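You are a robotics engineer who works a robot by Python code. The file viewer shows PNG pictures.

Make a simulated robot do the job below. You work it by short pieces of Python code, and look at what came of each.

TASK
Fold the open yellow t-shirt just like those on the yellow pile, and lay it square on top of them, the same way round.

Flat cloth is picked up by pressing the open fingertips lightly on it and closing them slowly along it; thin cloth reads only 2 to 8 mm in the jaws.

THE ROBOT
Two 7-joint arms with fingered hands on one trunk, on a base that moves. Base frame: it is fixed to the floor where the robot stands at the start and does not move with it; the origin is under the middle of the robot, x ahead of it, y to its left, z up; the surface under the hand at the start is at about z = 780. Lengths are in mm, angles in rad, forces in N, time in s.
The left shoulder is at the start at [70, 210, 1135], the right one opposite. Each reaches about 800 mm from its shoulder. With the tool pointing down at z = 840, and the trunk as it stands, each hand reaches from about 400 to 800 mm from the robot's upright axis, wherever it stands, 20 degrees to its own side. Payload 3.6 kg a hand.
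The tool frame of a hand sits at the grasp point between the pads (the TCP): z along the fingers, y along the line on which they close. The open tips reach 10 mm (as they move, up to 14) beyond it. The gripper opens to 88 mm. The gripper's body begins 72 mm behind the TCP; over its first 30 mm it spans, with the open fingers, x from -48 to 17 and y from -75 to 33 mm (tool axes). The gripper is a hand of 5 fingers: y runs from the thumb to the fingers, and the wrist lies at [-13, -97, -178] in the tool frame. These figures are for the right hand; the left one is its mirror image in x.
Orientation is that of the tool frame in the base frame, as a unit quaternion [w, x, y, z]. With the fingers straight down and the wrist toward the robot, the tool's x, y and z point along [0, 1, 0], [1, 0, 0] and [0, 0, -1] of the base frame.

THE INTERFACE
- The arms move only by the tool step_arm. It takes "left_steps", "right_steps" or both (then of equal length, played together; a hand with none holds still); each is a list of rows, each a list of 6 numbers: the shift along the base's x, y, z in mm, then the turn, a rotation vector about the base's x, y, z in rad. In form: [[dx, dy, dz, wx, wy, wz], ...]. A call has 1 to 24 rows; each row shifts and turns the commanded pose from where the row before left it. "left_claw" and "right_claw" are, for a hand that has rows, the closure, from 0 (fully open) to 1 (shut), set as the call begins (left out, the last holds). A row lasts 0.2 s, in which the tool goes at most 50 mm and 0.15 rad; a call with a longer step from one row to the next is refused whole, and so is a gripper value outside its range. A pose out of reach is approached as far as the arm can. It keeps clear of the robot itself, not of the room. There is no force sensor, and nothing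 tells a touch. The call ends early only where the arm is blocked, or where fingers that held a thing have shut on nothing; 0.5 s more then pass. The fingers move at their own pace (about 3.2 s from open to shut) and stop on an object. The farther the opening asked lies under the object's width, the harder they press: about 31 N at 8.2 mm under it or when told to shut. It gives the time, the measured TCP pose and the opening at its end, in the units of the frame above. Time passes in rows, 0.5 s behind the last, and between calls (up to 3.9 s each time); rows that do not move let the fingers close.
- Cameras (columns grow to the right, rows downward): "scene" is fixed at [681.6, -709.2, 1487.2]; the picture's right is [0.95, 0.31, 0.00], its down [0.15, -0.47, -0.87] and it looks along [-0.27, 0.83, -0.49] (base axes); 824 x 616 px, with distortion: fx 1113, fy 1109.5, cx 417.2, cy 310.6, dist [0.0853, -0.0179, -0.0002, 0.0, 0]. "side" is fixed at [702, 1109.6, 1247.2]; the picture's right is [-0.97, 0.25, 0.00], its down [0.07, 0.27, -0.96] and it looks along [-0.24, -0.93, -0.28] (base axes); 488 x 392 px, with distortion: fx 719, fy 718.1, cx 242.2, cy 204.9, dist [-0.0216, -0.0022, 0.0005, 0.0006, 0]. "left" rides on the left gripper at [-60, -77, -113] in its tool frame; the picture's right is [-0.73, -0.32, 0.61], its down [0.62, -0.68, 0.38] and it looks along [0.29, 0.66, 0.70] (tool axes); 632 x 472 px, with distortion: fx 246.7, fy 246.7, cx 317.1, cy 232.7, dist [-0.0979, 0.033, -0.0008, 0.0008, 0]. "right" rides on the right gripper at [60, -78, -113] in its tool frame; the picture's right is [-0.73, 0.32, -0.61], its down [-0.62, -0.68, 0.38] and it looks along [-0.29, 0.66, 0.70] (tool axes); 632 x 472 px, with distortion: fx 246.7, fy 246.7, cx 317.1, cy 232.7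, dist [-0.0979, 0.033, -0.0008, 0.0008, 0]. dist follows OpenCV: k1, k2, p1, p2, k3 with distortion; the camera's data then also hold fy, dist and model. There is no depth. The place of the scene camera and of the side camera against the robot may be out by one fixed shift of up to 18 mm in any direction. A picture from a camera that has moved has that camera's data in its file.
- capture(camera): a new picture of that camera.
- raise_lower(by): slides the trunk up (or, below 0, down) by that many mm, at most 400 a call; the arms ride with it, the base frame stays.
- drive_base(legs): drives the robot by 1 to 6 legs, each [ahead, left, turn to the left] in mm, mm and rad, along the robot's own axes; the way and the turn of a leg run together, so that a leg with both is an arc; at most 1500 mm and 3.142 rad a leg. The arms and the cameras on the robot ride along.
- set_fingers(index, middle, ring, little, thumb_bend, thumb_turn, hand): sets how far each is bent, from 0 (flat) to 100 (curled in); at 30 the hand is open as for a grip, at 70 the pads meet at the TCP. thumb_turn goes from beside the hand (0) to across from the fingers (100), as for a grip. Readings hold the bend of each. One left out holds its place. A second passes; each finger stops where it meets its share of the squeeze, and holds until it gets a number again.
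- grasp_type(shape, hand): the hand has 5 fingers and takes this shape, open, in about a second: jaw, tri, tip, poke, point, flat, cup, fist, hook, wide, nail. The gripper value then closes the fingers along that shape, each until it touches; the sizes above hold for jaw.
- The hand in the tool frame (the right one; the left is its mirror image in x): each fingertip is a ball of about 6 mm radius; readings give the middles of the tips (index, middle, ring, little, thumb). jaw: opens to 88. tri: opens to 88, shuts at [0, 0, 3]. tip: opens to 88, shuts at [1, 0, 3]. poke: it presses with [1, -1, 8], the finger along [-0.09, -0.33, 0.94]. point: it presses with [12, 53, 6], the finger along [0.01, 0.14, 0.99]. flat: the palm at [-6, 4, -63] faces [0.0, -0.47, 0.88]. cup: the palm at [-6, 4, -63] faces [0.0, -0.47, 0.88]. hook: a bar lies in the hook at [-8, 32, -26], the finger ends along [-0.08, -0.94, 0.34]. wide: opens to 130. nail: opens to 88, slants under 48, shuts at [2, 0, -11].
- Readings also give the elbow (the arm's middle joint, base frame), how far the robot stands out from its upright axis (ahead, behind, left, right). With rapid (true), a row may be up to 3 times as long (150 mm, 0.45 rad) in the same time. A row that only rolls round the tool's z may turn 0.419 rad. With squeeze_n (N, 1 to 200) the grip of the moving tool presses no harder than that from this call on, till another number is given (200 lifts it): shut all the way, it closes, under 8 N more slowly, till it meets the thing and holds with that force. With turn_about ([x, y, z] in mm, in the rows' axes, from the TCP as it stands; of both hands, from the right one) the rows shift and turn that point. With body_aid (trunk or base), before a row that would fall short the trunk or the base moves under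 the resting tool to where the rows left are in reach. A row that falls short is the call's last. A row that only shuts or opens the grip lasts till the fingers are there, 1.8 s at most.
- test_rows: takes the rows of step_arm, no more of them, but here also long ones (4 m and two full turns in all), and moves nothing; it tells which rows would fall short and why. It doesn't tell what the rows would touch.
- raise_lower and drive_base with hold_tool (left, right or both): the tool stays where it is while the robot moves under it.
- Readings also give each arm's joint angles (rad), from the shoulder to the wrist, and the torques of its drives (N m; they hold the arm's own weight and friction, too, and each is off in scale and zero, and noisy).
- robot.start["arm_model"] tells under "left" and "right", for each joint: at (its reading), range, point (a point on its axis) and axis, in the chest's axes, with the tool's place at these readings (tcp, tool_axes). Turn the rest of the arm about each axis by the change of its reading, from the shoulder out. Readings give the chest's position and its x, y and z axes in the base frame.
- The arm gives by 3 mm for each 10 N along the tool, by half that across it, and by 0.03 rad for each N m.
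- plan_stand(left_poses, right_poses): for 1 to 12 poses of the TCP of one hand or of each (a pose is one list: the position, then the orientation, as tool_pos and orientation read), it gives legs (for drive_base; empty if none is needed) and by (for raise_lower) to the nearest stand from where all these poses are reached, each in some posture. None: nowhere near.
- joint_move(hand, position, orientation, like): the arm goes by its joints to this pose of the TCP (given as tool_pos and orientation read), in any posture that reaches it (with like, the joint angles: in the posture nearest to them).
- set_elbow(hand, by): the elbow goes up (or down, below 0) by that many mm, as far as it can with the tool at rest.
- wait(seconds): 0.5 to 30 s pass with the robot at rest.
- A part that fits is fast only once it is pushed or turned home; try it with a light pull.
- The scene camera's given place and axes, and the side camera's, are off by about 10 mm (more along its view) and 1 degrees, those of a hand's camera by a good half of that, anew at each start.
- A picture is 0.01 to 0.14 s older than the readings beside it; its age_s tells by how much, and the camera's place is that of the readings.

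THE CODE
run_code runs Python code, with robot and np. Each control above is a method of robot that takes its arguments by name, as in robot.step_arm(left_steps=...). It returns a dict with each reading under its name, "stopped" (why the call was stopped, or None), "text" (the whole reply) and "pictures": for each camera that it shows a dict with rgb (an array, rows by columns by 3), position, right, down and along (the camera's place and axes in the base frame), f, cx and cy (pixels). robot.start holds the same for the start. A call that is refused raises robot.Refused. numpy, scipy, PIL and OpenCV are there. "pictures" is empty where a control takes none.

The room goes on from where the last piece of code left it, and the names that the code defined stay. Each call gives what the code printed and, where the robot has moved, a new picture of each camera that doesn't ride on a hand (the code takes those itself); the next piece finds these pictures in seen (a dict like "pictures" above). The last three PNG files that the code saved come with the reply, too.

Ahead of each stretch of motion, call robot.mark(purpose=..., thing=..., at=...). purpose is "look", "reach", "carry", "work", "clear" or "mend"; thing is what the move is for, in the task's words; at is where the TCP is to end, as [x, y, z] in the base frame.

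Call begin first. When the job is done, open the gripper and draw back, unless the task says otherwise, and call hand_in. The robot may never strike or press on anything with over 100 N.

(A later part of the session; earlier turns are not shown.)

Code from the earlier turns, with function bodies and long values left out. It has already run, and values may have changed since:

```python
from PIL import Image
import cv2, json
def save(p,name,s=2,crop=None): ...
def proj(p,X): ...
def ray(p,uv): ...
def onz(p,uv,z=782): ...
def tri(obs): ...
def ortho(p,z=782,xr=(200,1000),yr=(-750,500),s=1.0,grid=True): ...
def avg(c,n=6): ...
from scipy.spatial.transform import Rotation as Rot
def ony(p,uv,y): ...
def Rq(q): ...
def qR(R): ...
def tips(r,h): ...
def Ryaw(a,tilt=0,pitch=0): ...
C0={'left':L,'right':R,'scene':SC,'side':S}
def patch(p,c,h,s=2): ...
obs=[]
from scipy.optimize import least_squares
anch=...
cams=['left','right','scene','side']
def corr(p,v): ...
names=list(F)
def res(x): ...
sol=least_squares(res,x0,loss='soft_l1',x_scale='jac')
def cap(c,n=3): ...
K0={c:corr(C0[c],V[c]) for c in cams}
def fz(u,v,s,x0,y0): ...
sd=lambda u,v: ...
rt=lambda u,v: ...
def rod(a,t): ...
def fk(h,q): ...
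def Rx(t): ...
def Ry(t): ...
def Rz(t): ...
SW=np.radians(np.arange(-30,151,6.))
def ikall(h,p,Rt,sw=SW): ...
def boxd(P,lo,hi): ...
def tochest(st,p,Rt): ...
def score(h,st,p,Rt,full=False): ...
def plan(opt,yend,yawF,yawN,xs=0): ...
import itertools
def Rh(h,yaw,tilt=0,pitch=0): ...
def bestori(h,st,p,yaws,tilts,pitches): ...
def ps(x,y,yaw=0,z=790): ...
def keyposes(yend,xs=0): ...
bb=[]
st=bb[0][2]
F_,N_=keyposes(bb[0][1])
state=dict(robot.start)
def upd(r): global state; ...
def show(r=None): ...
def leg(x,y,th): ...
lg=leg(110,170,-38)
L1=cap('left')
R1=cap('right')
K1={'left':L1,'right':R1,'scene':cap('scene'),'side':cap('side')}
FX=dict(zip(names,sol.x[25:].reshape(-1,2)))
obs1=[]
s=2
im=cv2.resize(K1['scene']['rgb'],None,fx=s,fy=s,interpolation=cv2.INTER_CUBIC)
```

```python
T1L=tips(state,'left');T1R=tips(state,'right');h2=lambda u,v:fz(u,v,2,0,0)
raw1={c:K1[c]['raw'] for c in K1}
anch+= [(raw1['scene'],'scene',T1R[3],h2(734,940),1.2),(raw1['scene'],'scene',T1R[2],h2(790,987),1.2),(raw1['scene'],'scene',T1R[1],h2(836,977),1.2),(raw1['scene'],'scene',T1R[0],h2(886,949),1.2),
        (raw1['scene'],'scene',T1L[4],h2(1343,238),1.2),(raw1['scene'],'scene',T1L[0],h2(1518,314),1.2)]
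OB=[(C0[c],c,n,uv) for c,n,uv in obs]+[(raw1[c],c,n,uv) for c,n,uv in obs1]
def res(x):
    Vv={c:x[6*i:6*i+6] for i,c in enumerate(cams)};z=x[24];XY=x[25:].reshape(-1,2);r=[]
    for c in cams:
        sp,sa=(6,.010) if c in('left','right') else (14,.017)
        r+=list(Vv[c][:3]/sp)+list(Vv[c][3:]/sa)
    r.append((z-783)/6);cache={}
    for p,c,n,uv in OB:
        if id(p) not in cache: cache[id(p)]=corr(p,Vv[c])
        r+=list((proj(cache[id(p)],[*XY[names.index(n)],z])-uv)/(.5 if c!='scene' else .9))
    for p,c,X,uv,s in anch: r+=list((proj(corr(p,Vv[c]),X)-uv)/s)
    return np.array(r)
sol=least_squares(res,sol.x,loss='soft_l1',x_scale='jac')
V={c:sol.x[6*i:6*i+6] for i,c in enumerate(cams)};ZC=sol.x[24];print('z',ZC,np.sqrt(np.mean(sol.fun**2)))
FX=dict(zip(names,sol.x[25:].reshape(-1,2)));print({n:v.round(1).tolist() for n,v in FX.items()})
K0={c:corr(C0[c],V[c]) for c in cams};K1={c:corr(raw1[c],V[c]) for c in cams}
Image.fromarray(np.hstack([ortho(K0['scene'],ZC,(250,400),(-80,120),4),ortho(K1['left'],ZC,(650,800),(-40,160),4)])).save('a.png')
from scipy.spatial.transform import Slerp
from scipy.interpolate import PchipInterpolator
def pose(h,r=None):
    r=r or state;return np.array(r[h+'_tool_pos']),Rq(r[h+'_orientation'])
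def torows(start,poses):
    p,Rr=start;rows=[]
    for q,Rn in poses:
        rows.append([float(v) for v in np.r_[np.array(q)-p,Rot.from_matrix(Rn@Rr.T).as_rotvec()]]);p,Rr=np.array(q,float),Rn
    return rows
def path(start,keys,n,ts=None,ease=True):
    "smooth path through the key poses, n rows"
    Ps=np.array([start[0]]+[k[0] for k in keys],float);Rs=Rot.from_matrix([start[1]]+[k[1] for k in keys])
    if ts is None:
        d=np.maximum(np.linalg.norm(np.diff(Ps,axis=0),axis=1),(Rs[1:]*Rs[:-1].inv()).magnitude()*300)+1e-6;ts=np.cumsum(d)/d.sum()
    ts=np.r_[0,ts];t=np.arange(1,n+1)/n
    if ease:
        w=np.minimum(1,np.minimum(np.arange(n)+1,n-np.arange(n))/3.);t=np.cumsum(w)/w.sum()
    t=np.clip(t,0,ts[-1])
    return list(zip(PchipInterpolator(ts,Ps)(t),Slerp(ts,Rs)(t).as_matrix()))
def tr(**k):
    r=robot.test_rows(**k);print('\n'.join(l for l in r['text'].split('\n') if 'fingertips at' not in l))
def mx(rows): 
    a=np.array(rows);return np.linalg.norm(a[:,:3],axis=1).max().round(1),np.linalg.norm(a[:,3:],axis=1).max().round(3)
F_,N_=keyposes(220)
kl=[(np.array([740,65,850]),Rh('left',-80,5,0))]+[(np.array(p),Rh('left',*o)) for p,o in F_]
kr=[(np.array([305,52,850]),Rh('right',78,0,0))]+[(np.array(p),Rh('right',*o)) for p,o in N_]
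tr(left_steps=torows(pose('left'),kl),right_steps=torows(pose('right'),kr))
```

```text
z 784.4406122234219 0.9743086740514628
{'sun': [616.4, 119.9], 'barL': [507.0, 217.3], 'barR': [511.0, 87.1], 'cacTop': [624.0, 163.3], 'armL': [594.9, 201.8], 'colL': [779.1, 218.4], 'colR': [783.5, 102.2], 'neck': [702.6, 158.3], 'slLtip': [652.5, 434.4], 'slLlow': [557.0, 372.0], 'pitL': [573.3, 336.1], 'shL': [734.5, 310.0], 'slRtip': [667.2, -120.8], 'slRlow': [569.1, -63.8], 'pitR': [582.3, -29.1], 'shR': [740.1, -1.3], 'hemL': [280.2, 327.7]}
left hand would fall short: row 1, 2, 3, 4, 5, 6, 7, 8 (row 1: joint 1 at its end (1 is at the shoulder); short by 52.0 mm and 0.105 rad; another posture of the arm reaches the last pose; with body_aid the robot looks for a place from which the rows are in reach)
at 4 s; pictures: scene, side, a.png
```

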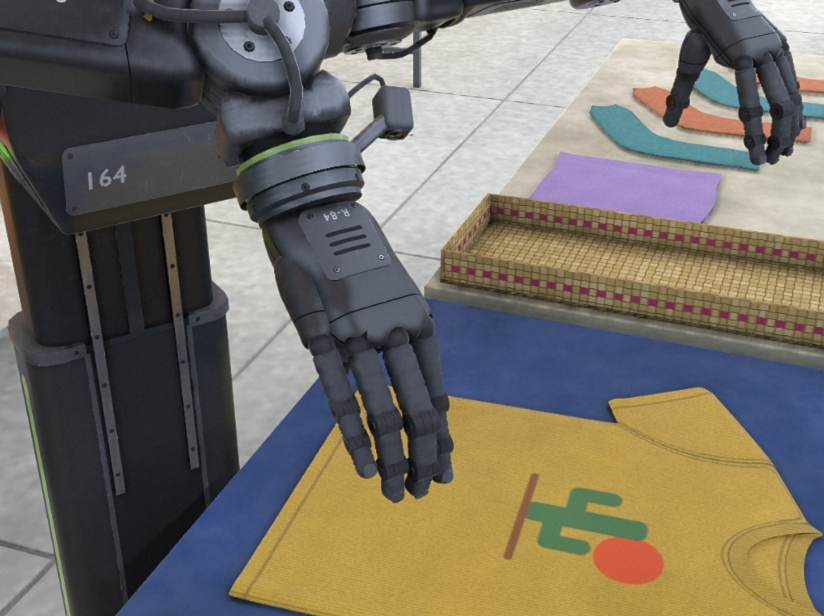

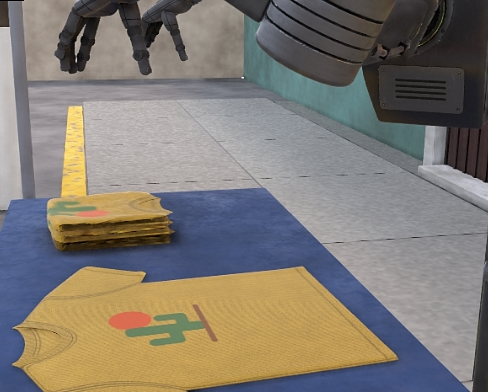

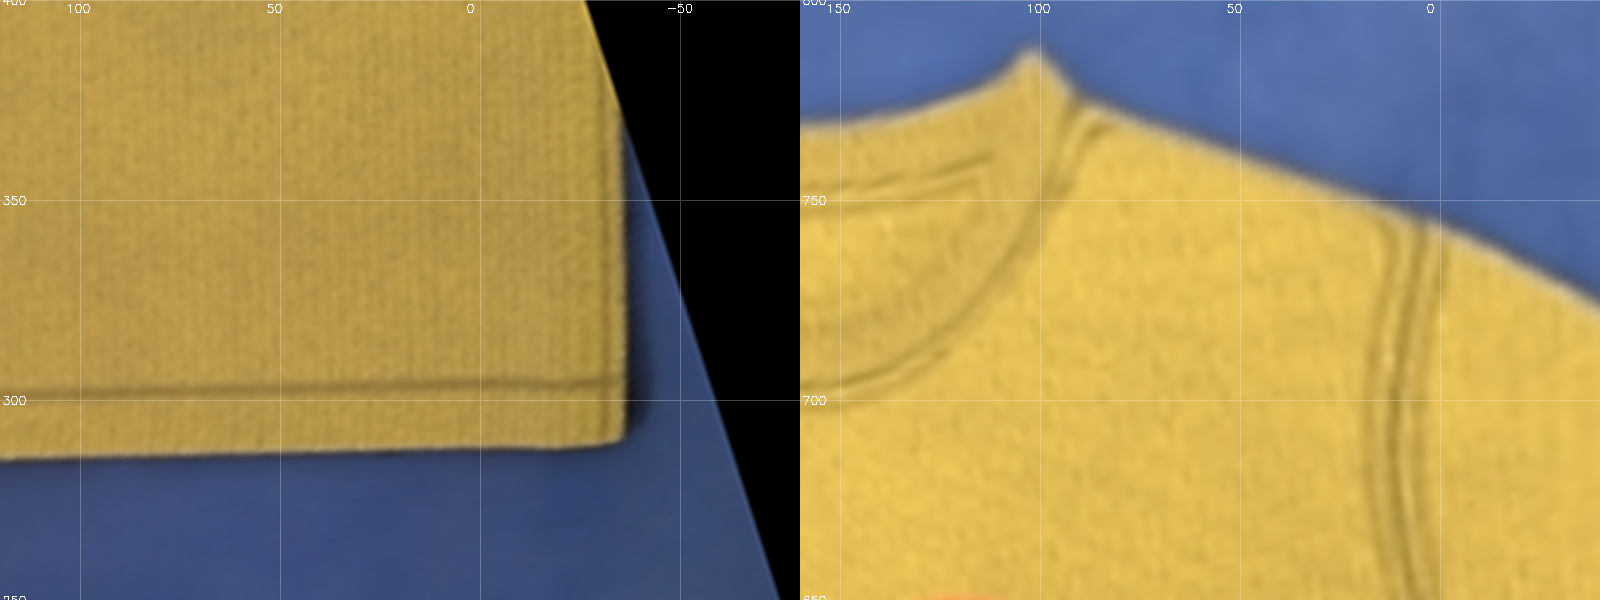

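```python
def stand():
    x,y,h=state['robot x, y, heading'];return (x,y,np.degrees(h),state['chest position'][2]-1134.4)
def fkw(h,q):
    p,Rr,pts,_=fk(h,np.array(q));A=np.array(state['chest axes']).T;c=np.array(state['chest position'])
    return c+A@p,A@Rr,c+pts@A.T
GL=np.array([728,66.]);GR=np.array([307,53.5])
RL=Rh('left',-88,0,0);RR=Rh('right',84,0,0)
s,q,sc=score('left',stand(),[*GL,885],RL,True);print(s,q.round(2))
q0=np.array(state['left_joint angles'])
PP=np.array([fkw('left',q0+(q-q0)*t)[0] for t in np.linspace(0,1,9)]);print(PP.round())
if PP[:,2].min()>850:
    robot.mark(purpose='reach',thing='open yellow t-shirt',at=[728,66,795])
    upd(robot.joint_move(hand='left',position=[728,66,885],orientation=qR(RL),like=[float(v) for v in q]));show()
    def fullplan(yend=225):
        kl=[([*GL,794],RL),([728,yend-380,1170],Rh('left',-88,0,35)),([728,yend-190,980],Rh('left',-88,0,30)),([728,yend,795],Rh('left',-88,0,20))]
        kr=[([*GR,794],RR),([307,yend-380,1170],Rh('right',84,0,30)),([307,yend-190,980],Rh('right',84,0,20)),([307,yend,795],Rh('right',84,0,0))]
        return kl,kr
    kl,kr=fullplan()
    tr(left_steps=torows(pose('left'),kl),right_steps=torows(pose('right'),kr))
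```

```text
0.7580213308920601 [ 1.2   1.08 -1.61  1.42  1.92 -0.66 -0.79]
[[ 633.  208. 1168.]
 [ 650.  208. 1135.]
 [ 663.  198. 1096.]
 [ 671.  176. 1054.]
 [ 674.  144. 1012.]
 [ 675.  109.  973.]
 [ 678.   79.  936.]
 [ 693.   64.  904.]
 [ 730.   71.  885.]]
left [728.7, 66.1, 884.8] [0.001, 1.0, 0.017, -0.001] w 87.8 q [1.152, 1.077, -1.536, 1.44, 1.866, -0.67, -0.75] elbow [579.0, 389.0, 1170.0]
right [507.7, -237.5, 1148.8] [0.0, 0.902, 0.431, -0.002] w 87.8 q [2.087, 0.492, -1.944, 1.766, 1.36, -1.173, 1.339] elbow [152.0, -292.0, 1370.0]
t 9.0 base [109.2, 163.8, -0.677] chest [113.5, 166.8, 1239.0]
every row is in reach
at 9 s; pictures: scene, side
```

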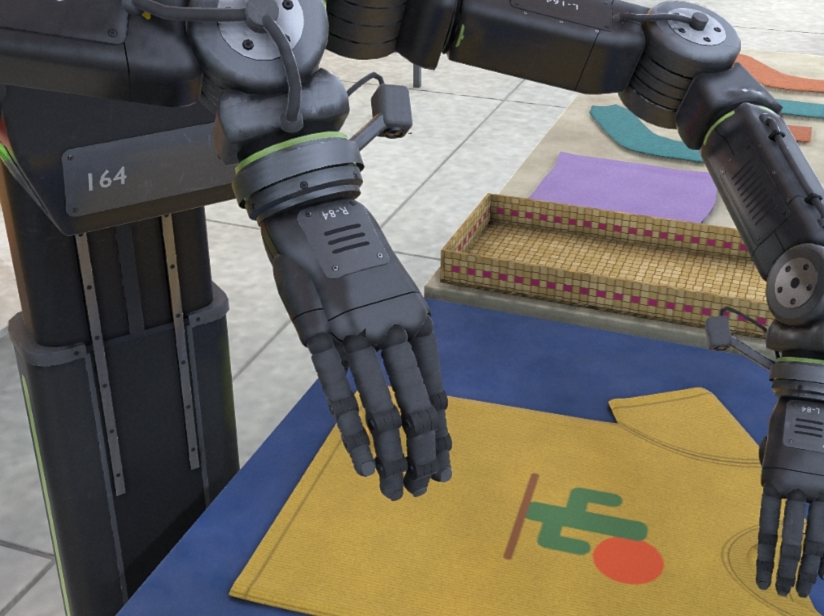

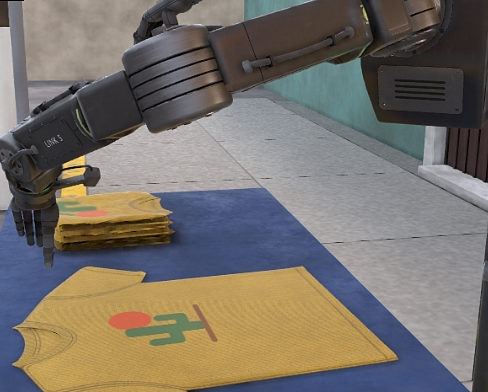

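```python
CMD={h:pose(h) for h in ('left','right')}
CMD['left']=(np.array([728,66,885.]),RL)
def go(l=None,r=None,lc=None,rc=None,test=True,**kw):
    "l, r: lists of poses, one a row"
    k={}
    if l is not None: k['left_steps']=torows(CMD['left'],l)
    if r is not None: k['right_steps']=torows(CMD['right'],r)
    if test:
        t=robot.test_rows(**k)
        if 'fall short' in t['text']: print(t['text']);raise RuntimeError('short')
    if lc is not None: k['left_claw']=lc
    if rc is not None: k['right_claw']=rc
    upd(robot.step_arm(**k,**kw))
    if l is not None: CMD['left']=(np.array(l[-1][0],float),l[-1][1])
    if r is not None: CMD['right']=(np.array(r[-1][0],float),r[-1][1])
    brief()
def brief(t=True):
    for h in ('left','right'):
        p,Rr=pose(h);print(h,p,'err',(p-CMD[h][0]).round(1),'rot',Rot.from_matrix(Rr@CMD[h][1].T).as_rotvec().round(3),'w',state[h+'_width'],'tipz',tips(state,h)[:,2].round(1))
        if t: print('    bend',state[h+'_bend'],'tq',state[h+'_joint torques'])
    print('t',state['t'],'chest',state['chest position'])
robot.mark(purpose='reach',thing='open yellow t-shirt',at=[307,53.5,795])
n=20
l=path(CMD['left'],[([*GL,808],RL)],n)
r=path(CMD['right'],[([335,15,880],Rh('right',68)),([*GR,808],RR)],n)
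print(mx(torows(CMD['right'],r)))
go(l,r,.33,.33)
print(state['left_fingertips'],state['right_fingertips']);show()
save(cap('left'),'l.png');save(cap('right'),'r.png')
```

```text
(np.float64(35.7), np.float64(0.12))
left [728.1  65.6 807.9] err [ 0.1 -0.4 -0.1] rot [-0.002  0.002 -0.001] w 60.5 tipz [806.  805.1 807.5 819.1 804.4]
    bend [43.0, 43.0, 43.0, 43.0, 42.0, 99.0] tq [9.88, 3.63, 2.78, 0.82, 0.2, 0.42, 0.1]
right [305.9  52.9 808.8] err [-1.1 -0.6  0.8] rot [-0.002  0.008  0.001] w 60.8 tipz [806.1 805.1 809.  819.2 806. ]
    bend [43.0, 43.0, 43.0, 43.0, 42.0, 99.0] tq [10.8, -0.27, 4.78, 2.7, -0.04, 0.43, 0.03]
t 14.3 chest [113.3, 167.2, 1239.1]
[[-4.4, 34.9, 2.0], [8.9, 36.9, 2.9], [22.9, 35.6, 0.4], [36.3, 37.1, -11.2], [-0.3, -35.9, 3.4]] [[4.7, 35.1, 2.7], [-9.5, 36.1, 3.5], [-23.5, 36.2, -0.5], [-35.6, 37.5, -10.8], [0.5, -36.2, 2.9]]
left [728.1, 65.6, 807.9] [0.001, 1.0, 0.017, -0.001] w 60.5 q [0.979, 0.953, -1.487, 1.239, 1.953, -0.586, -0.949] elbow [574.0, 363.0, 1129.0]
right [305.9, 52.9, 808.8] [-0.004, 0.052, 0.999, -0.001] w 60.8 q [1.438, 0.187, -2.375, 1.998, 1.201, -0.274, -0.248] elbow [242.0, -257.0, 1178.0]
t 14.3 base [109.2, 163.8, -0.677] chest [113.3, 167.2, 1239.1]
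at 14 s; pictures: scene, side, l.png, r.png
```

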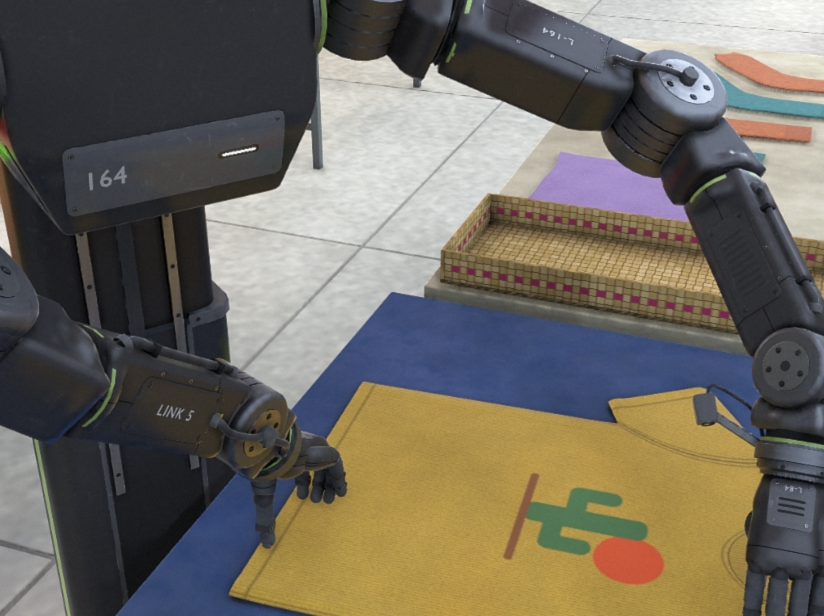

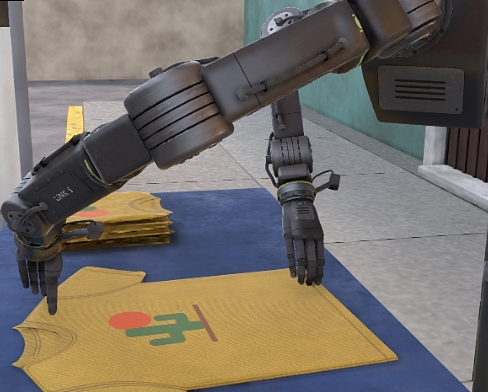

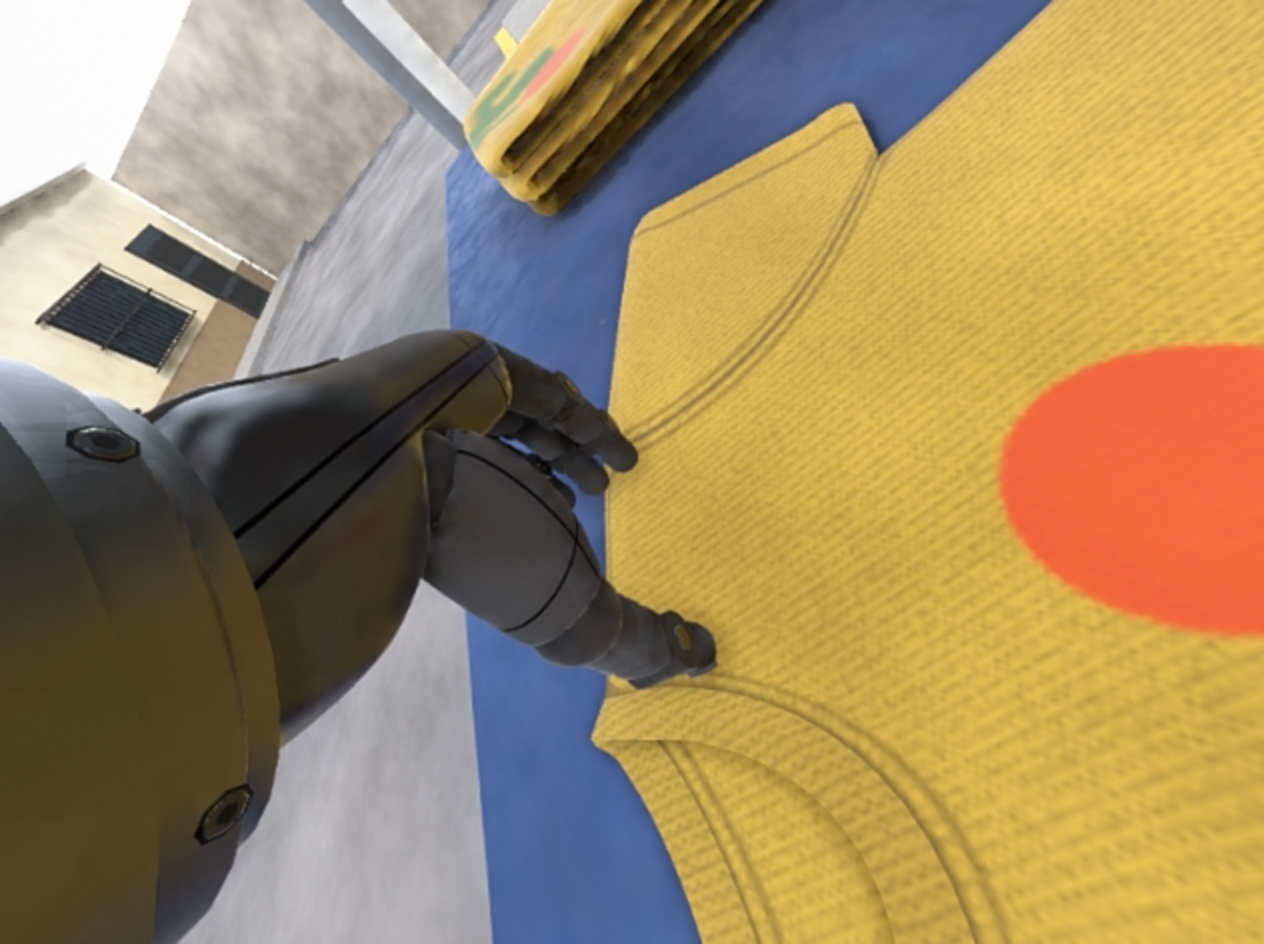

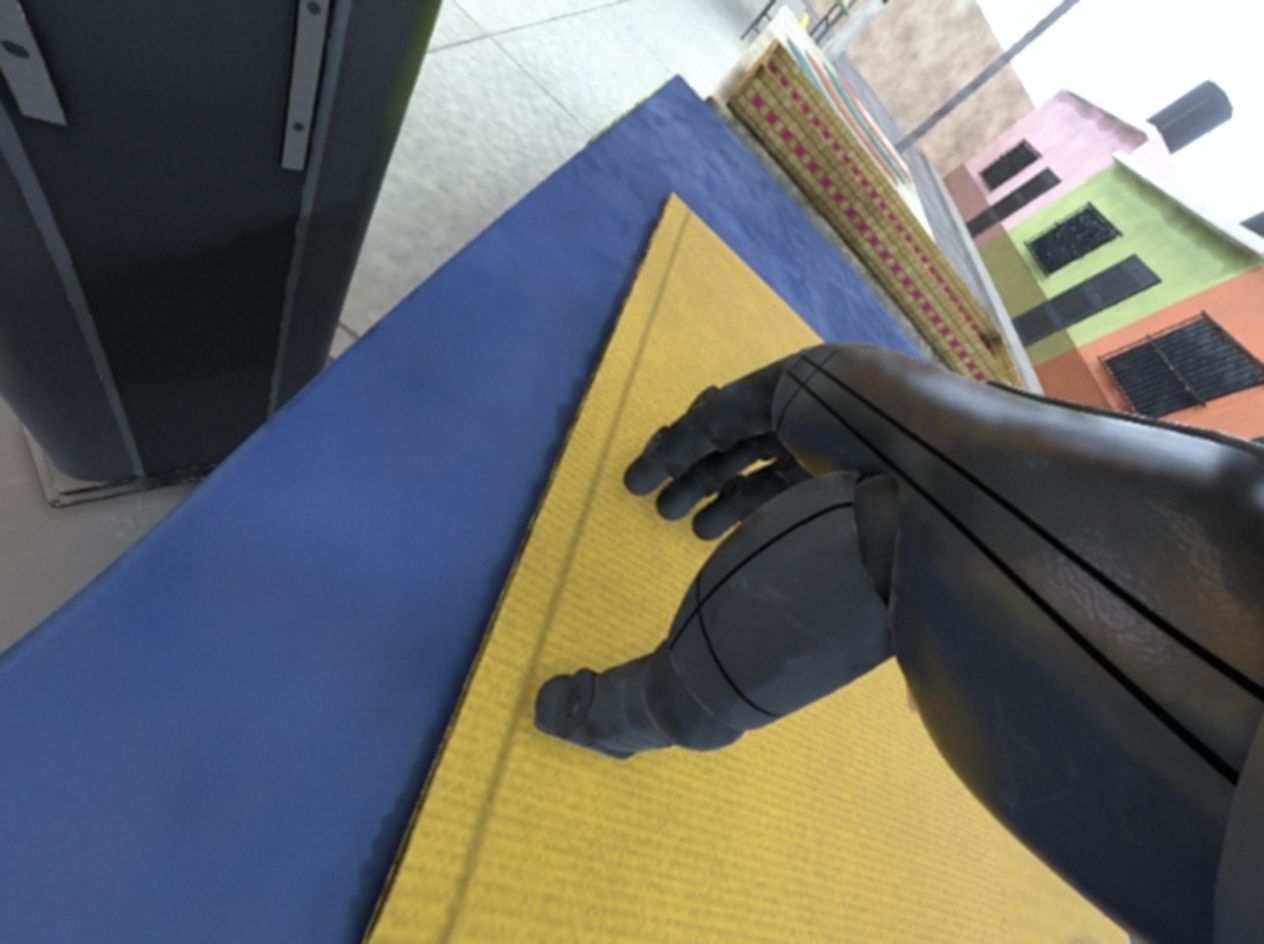

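```python
L2=cap('left')
for n_ in ('colR','shR','pitR','slRtip','slRlow'):
    c=FX[n_];T,_=patch(K1['left'],c,14);I,ok=patch(L2,c,24)
    m=cv2.matchTemplate(I,T,cv2.TM_CCOEFF_NORMED);_,v,_,loc=cv2.minMaxLoc(m);X=(c[0]+10-loc[1]/2,c[1]+10-loc[0]/2)
    print(n_,round(v,2),tri([(L2,proj(L2,[*X,782])),(K1['left'],proj(K1['left'],[*c,782]))]))
def lin(h,p,n,Rr=None):
    return path(CMD[h],[(p,CMD[h][1] if Rr is None else Rr)],n,ease=n>3)
GRc=GR+[1,.5]
go(lin('left',[*GL,792],4),lin('right',[*GRc,791.2],4))
go(lin('left',[*GL,789],1),lin('right',[*GRc,788.2],1))
```

```text
colR 0.98 (array([787. , 100. , 774.7]), [0.6, 0.6])
shR 0.87 (array([727.6,   7.2, 800.1]), [4.8, 4.8])
pitR 0.99 (array([582. , -28.5, 782.8]), [0.3, 0.3])
slRtip 1.0 (array([ 664.1, -116.5,  787.2]), [1.8, 1.8])
slRlow 0.99 (array([569.4, -61.7, 786.9]), [0.9, 0.9])
left [728.1  65.9 791.8] err [ 0.1 -0.1 -0.2] rot [-0.002  0.002 -0.003] w 60.5 tipz [789.9 789.  791.4 803.  788.3]
    bend [43.0, 43.0, 43.0, 43.0, 42.0, 99.0] tq [9.24, 3.42, 2.93, 0.6, 0.19, 0.32, 0.02]
right [306.3  54.3 792.3] err [-1.7  0.3  1.1] rot [0.    0.008 0.001] w 60.8 tipz [789.6 788.7 792.6 802.8 789.4]
    bend [43.0, 43.0, 43.0, 43.0, 42.0, 99.0] tq [10.23, -0.34, 4.54, 3.21, 0.08, 0.39, 0.0]
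t 15.6 chest [113.1, 167.2, 1240.0]
left [728.   66.2 790.8] err [0.  0.2 1.8] rot [-0.006 -0.    -0.001] w 57.2 tipz [787.8 788.1 790.6 802.2 788.6]
    bend [43.0, 43.0, 43.0, 43.0, 45.0, 99.0] tq [7.55, 4.01, 1.75, 0.18, -0.05, 0.19, 0.03]
right [306.6  54.4 791. ] err [-1.4  0.4  2.8] rot [0.002 0.006 0.003] w 60.8 tipz [788.4 787.5 791.4 801.6 788. ]
    bend [43.0, 43.0, 43.0, 43.0, 42.0, 99.0] tq [10.04, 0.02, 3.24, 1.55, 0.04, 0.0, -0.05]
t 16.4 chest [111.9, 167.6, 1239.3]
at 16 s; pictures: scene, side
```

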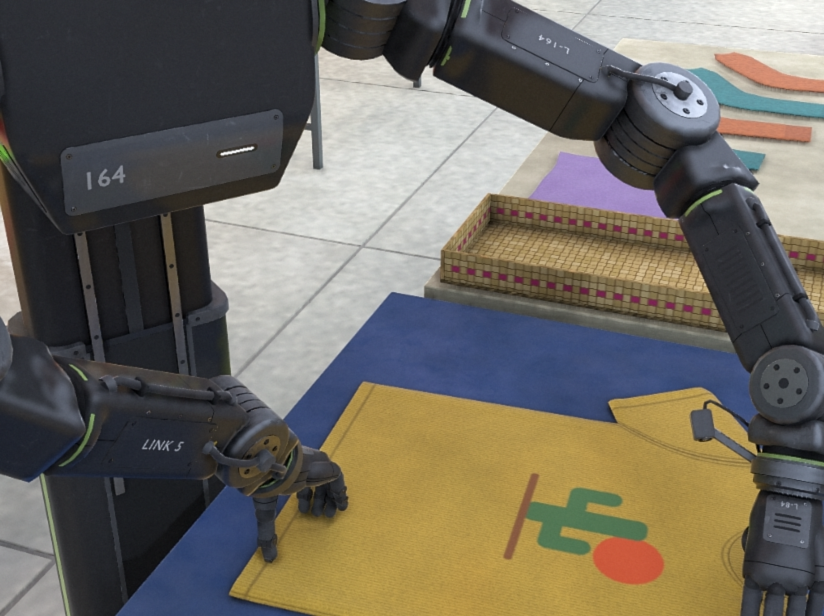

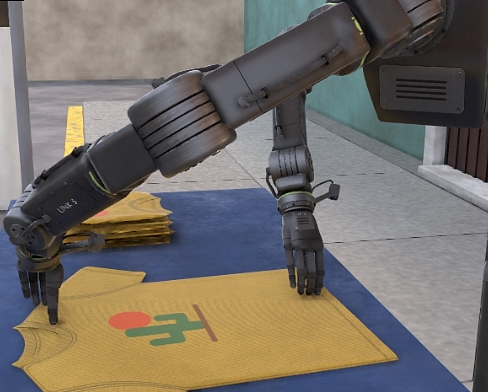

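```python
def hold(h,n=1): return [CMD[h]]*n
robot.mark(purpose='reach',thing='open yellow t-shirt',at=[307,53.5,791])
go(hold('left'),hold('right'),.55,.55,test=False)
go(hold('left'),hold('right'),.75,.75,test=False)
def both(name='h.png',s=2.5,box=((200,150,480,420),(150,150,430,420))):
    ims=[]
    for c,b in zip(('left','right'),box):
        p=cap(c);ims.append(cv2.resize(np.ascontiguousarray(p['rgb'][b[1]:b[3],b[0]:b[2]]),None,fx=s,fy=s,interpolation=cv2.INTER_CUBIC))
    Image.fromarray(np.hstack(ims)).save(name)
both()
```

```text
left [728.2  65.8 790.4] err [ 0.2 -0.2  1.4] rot [-0.006 -0.    -0.001] w 16.5 tipz [788.6 787.9 789.2 800.7 789.1]
    bend [68.0, 64.0, 68.0, 68.0, 62.0, 100.0] tq [7.76, 4.0, 1.25, 0.72, -0.07, -0.38, 0.12]
right [306.3  54.6 789.9] err [-1.7  0.6  1.7] rot [0.    0.006 0.001] w 18.0 tipz [787.7 787.5 789.2 799.  789.5]
    bend [69.0, 65.0, 66.0, 67.0, 63.0, 100.0] tq [11.26, 0.4, 2.88, 1.7, 0.09, -0.22, -0.07]
t 18.9 chest [112.8, 167.7, 1239.2]
left [727.6  65.9 790.8] err [-0.4 -0.1  1.8] rot [-0.004 -0.    -0.001] w 27.0 tipz [788.  787.6 790.1 801.6 789. ]
    bend [59.0, 59.0, 61.0, 60.0, 58.0, 100.0] tq [7.45, 3.6, 1.55, 0.46, -0.03, 0.17, 0.05]
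right [306.2  54.  791.2] err [-1.8  0.   3. ] rot [0.    0.006 0.001] w 23.5 tipz [788.2 787.5 790.7 800.7 789.1]
    bend [60.0, 60.0, 60.0, 60.0, 60.0, 100.0] tq [10.19, -0.88, 2.34, 1.47, -0.05, -0.21, 0.0]
t 20.4 chest [112.0, 167.6, 1239.2]
at 21 s; pictures: scene, side, h.png
```

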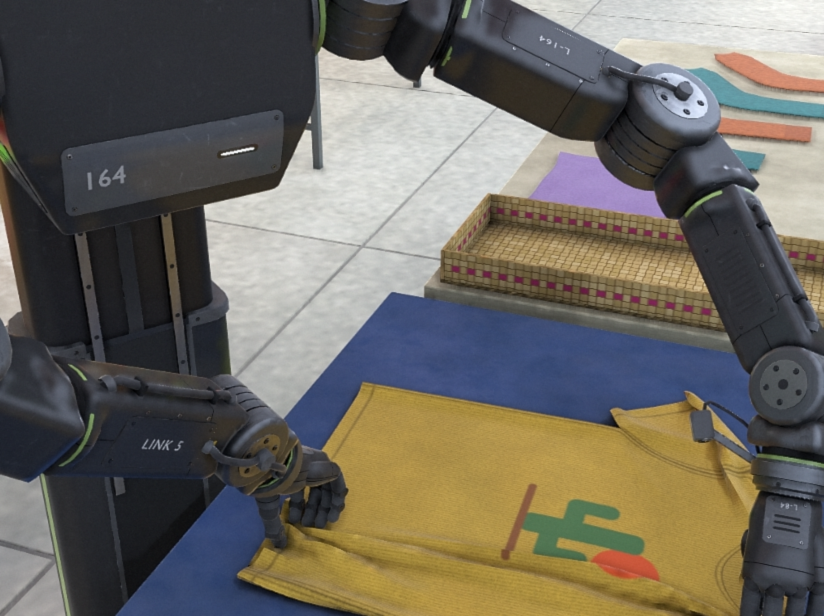

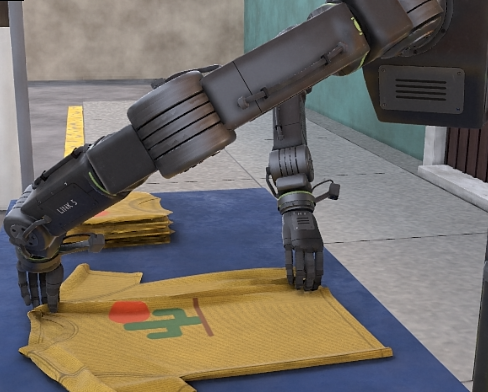

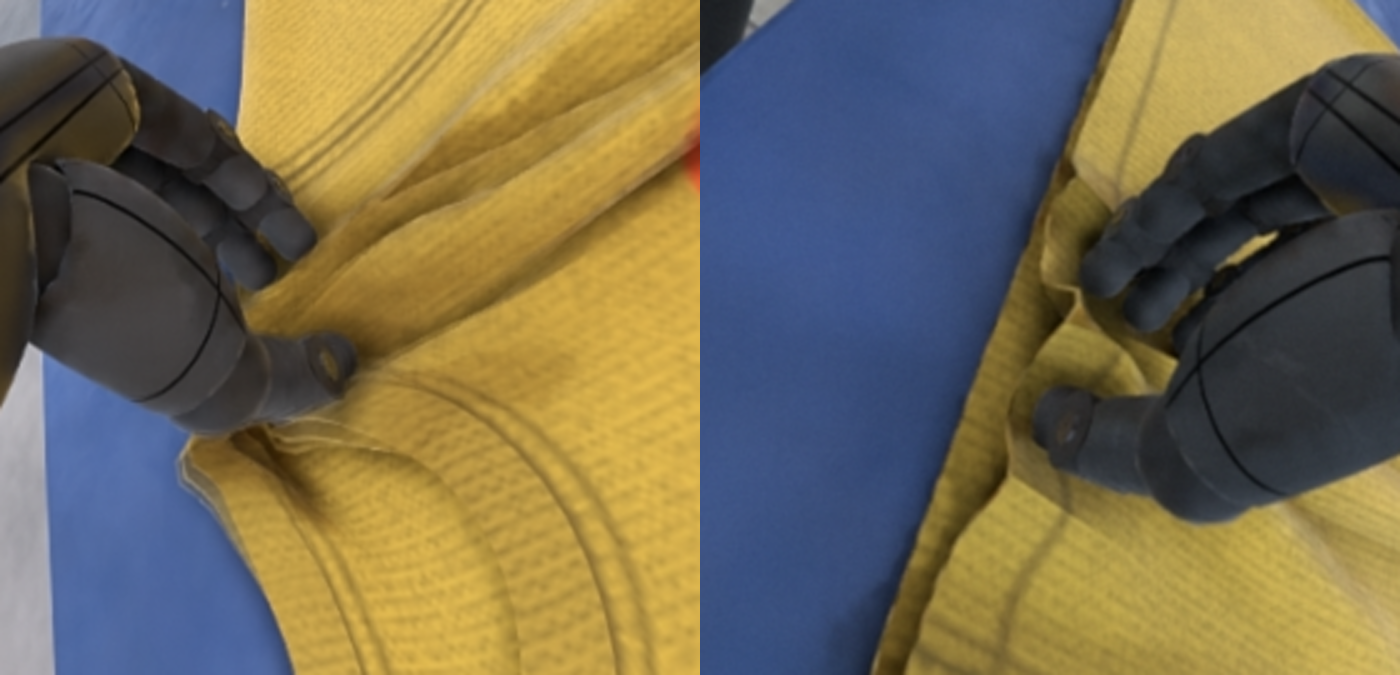

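```python
st=stand();print(st)
for yaw in (0,20,40,60,84,120,140,160,180):
    print(yaw,[ [round(float(score('right',st,p,Rh('right',yaw,t,pt))),2) for t in (0,20)] for p,pt in (((300,54,791),0),((320,-155,1170),30),((320,35,980),15),((320,225,795),0),((350,195,795),0))])
for yaw in (10,25,40,140,160):
    print(yaw);tr(right_steps=torows(CMD['right'],[([305,54,810],RR),([300,54,810],Rh('right',yaw)),([300,54,790],Rh('right',yaw)),([320,54,790],Rh('right',yaw))]))
save(cap('scene'),'a.png',4,(200,430,420,616));save(cap('side'),'b.png',5,(0,240,200,392))
```

```text
(109.2, 163.8, np.float64(-38.78924273035673), 104.79999999999995)
0 [[0.33, 0.25], [-0.24, -0.33], [-0.32, -0.37], [0.07, -0.1], [0.07, -0.08]]
20 [[0.33, 0.37], [-0.05, -0.18], [-0.15, -0.35], [0.14, 0.03], [0.15, 0.05]]
40 [[0.37, 0.34], [0.17, 0.03], [-0.07, -0.16], [0.17, 0.13], [0.18, 0.14]]
60 [[0.44, 0.34], [0.39, 0.26], [0.07, -0.07], [0.16, 0.19], [0.19, 0.2]]
84 [[0.56, 0.41], [0.15, 0.28], [0.28, 0.1], [0.12, 0.2], [0.17, 0.22]]
120 [[0.44, 0.59], [-0.36, -0.27], [0.45, 0.42], [0.03, 0.14], [0.07, 0.19]]
140 [[0.35, 0.51], [-0.56, -0.52], [0.29, 0.41], [-0.05, 0.09], [-0.01, 0.13]]
160 [[0.26, 0.41], [-0.67, -0.67], [0.13, 0.22], [-0.13, 0.01], [-0.1, 0.05]]
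180 [[0.15, 0.29], [-0.71, -0.74], [-0.01, 0.05], [-0.22, -0.08], [-0.18, -0.04]]
10
every row is in reach
25
every row is in reach
40
every row is in reach
140
every row is in reach
160
every row is in reach
at 22 s; pictures: scene, side, a.png, b.png
```

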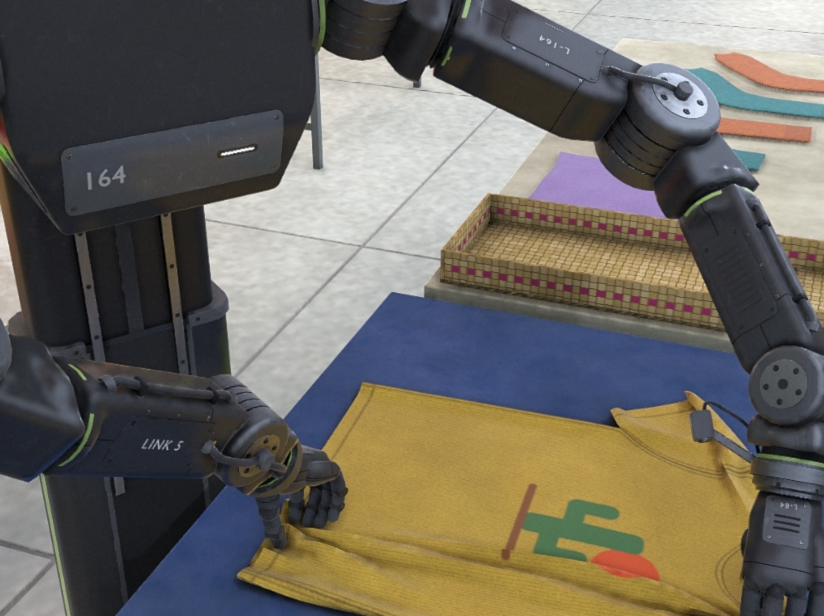

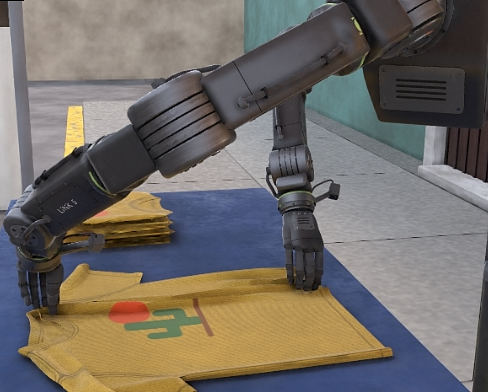

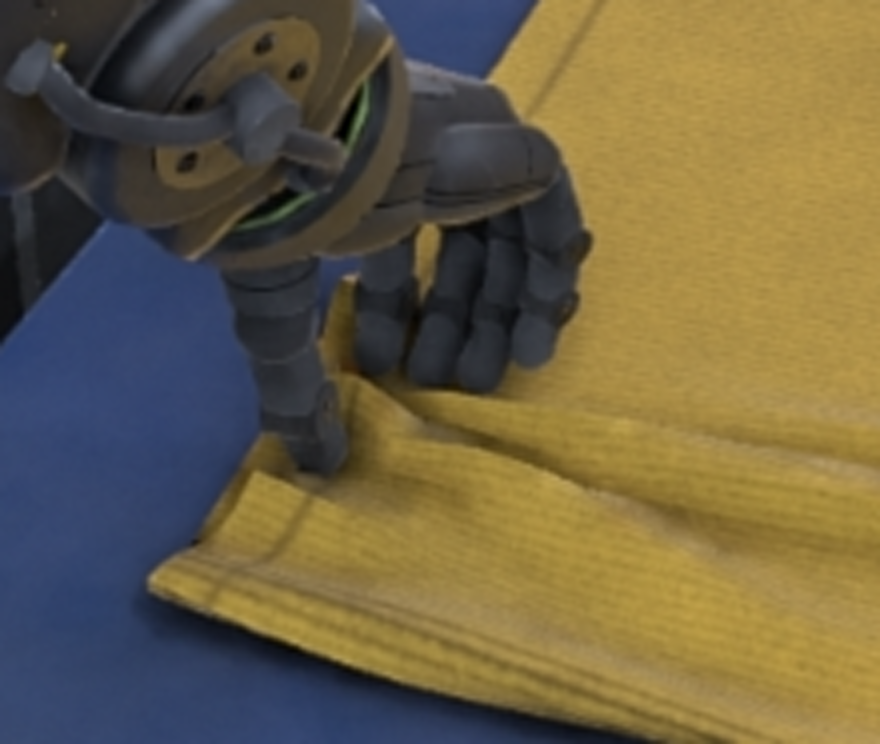

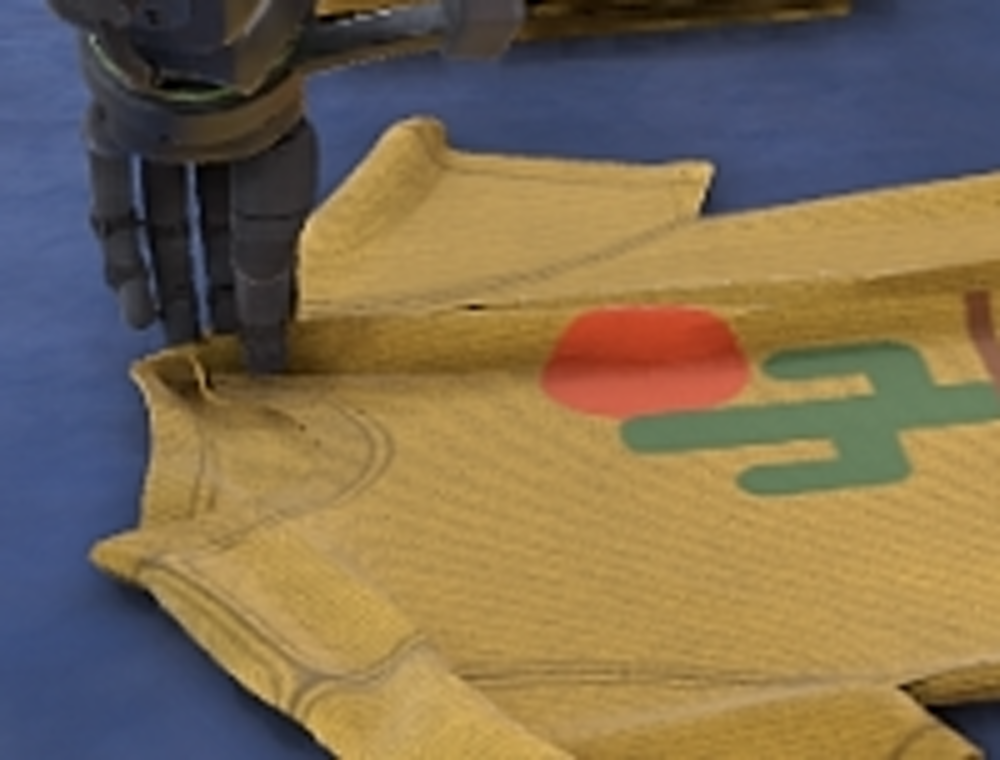

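```python
robot.mark(purpose='mend',thing='open yellow t-shirt',at=[307,53.5,791])
go(lin('left',[*GL,790],1),lin('right',[*GRc,789],1),.33,.33,test=False)
both()
```

```text
left [727.9  66.4 790.6] err [-0.1  0.4  0.6] rot [-0.004 -0.    -0.001] w 60.5 tipz [786.9 788.  790.7 800.5 787.9]
    bend [42.0, 42.0, 46.0, 44.0, 42.0, 100.0] tq [8.69, 3.62, 2.14, 0.83, 0.04, 0.29, 0.11]
right [306.5  53.4 790.3] err [-1.5 -0.6  1.3] rot [0.    0.006 0.001] w 67.0 tipz [788.  789.8 789.6 801.1 788.4]
    bend [38.0, 35.0, 43.0, 45.0, 38.0, 100.0] tq [10.08, -0.58, 3.68, 2.11, -0.02, 0.12, 0.0]
t 22.4 chest [112.8, 167.2, 1238.8]
at 23 s; pictures: scene, side, h.png
```

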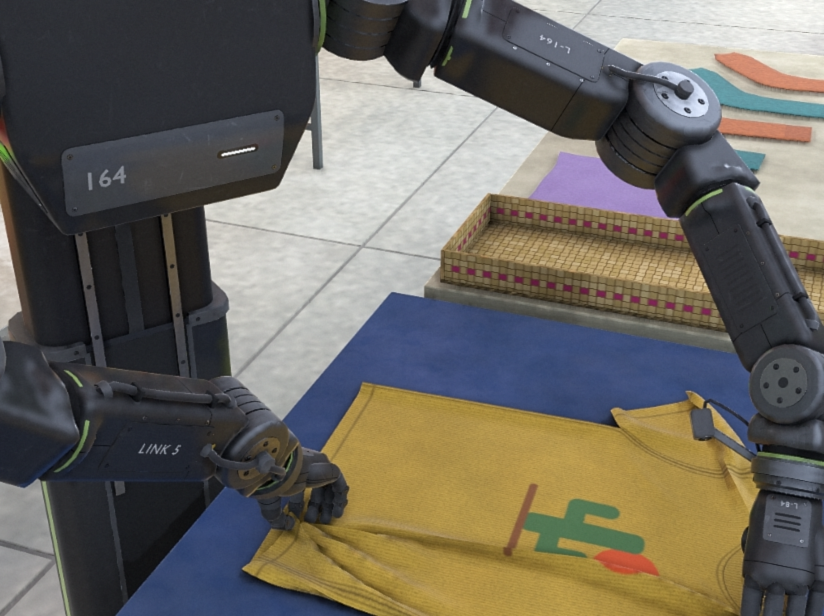

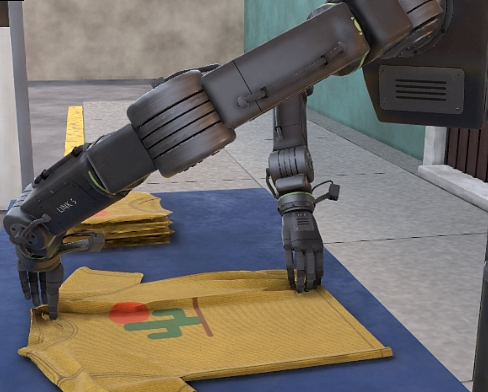

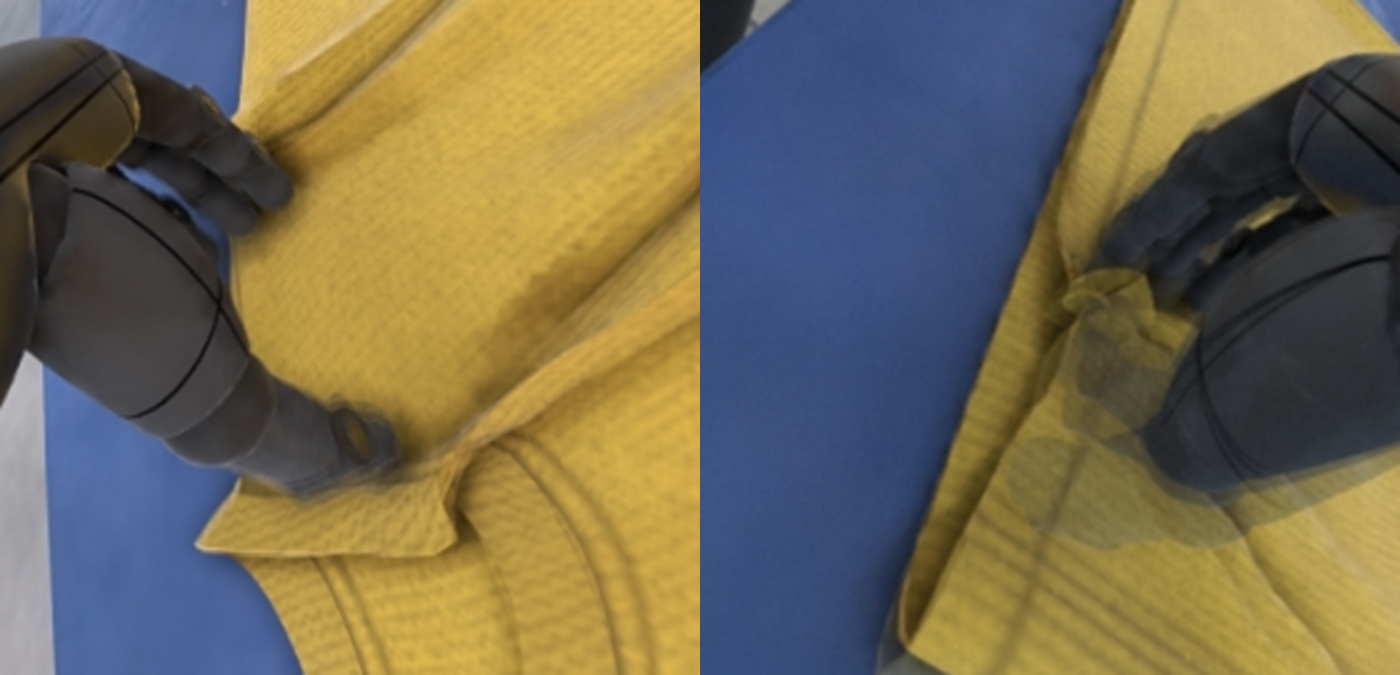

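```python
robot.mark(purpose='mend',thing='open yellow t-shirt',at=[326,53.5,822])
n=13
RL2=Rh('left',-20);RR2=Rh('right',15)
l=path(CMD['left'],[([*GL,815],RL),([726,65,826],Rh('left',-54)),([725,64,822],RL2)],n,ts=[.18,.6,1])
r=path(CMD['right'],[([*GRc,815],RR),([317,54,826],Rh('right',50)),([327,54,822],RR2)],n,ts=[.18,.6,1])
print(mx(torows(CMD['right'],r)),mx(torows(CMD['left'],l)))
go(l,r)
save(cap('left'),'l.png');save(cap('right'),'r.png')
A=cap('scene');B=cap('side')
Image.fromarray(np.hstack([ortho(p,ZC,(230,830),(-170,470),1.3) for p in (A,B)])).save('a.png')
```

```text
(np.float64(10.6), np.float64(0.139)) (np.float64(10.1), np.float64(0.135))
left [725.1  64.  822. ] err [0.1 0.  0. ] rot [-0.002  0.003  0.001] w 57.2 tipz [818.2 819.  822.1 833.  820.9]
    bend [44.0, 44.0, 43.0, 43.0, 45.0, 99.0] tq [8.97, 3.16, 3.13, 1.32, -0.37, 0.08, 0.11]
right [325.1  53.9 822.7] err [-1.9 -0.1  0.7] rot [0.005 0.004 0.004] w 61.8 tipz [819.  819.1 821.9 832.9 820.4]
    bend [43.0, 43.0, 43.0, 43.0, 42.0, 99.0] tq [6.01, -0.75, 3.31, 5.13, -0.37, 0.33, 0.06]
t 26.4 chest [112.6, 167.4, 1239.5]
at 26 s; pictures: scene, side, l.png, r.png, a.png
```

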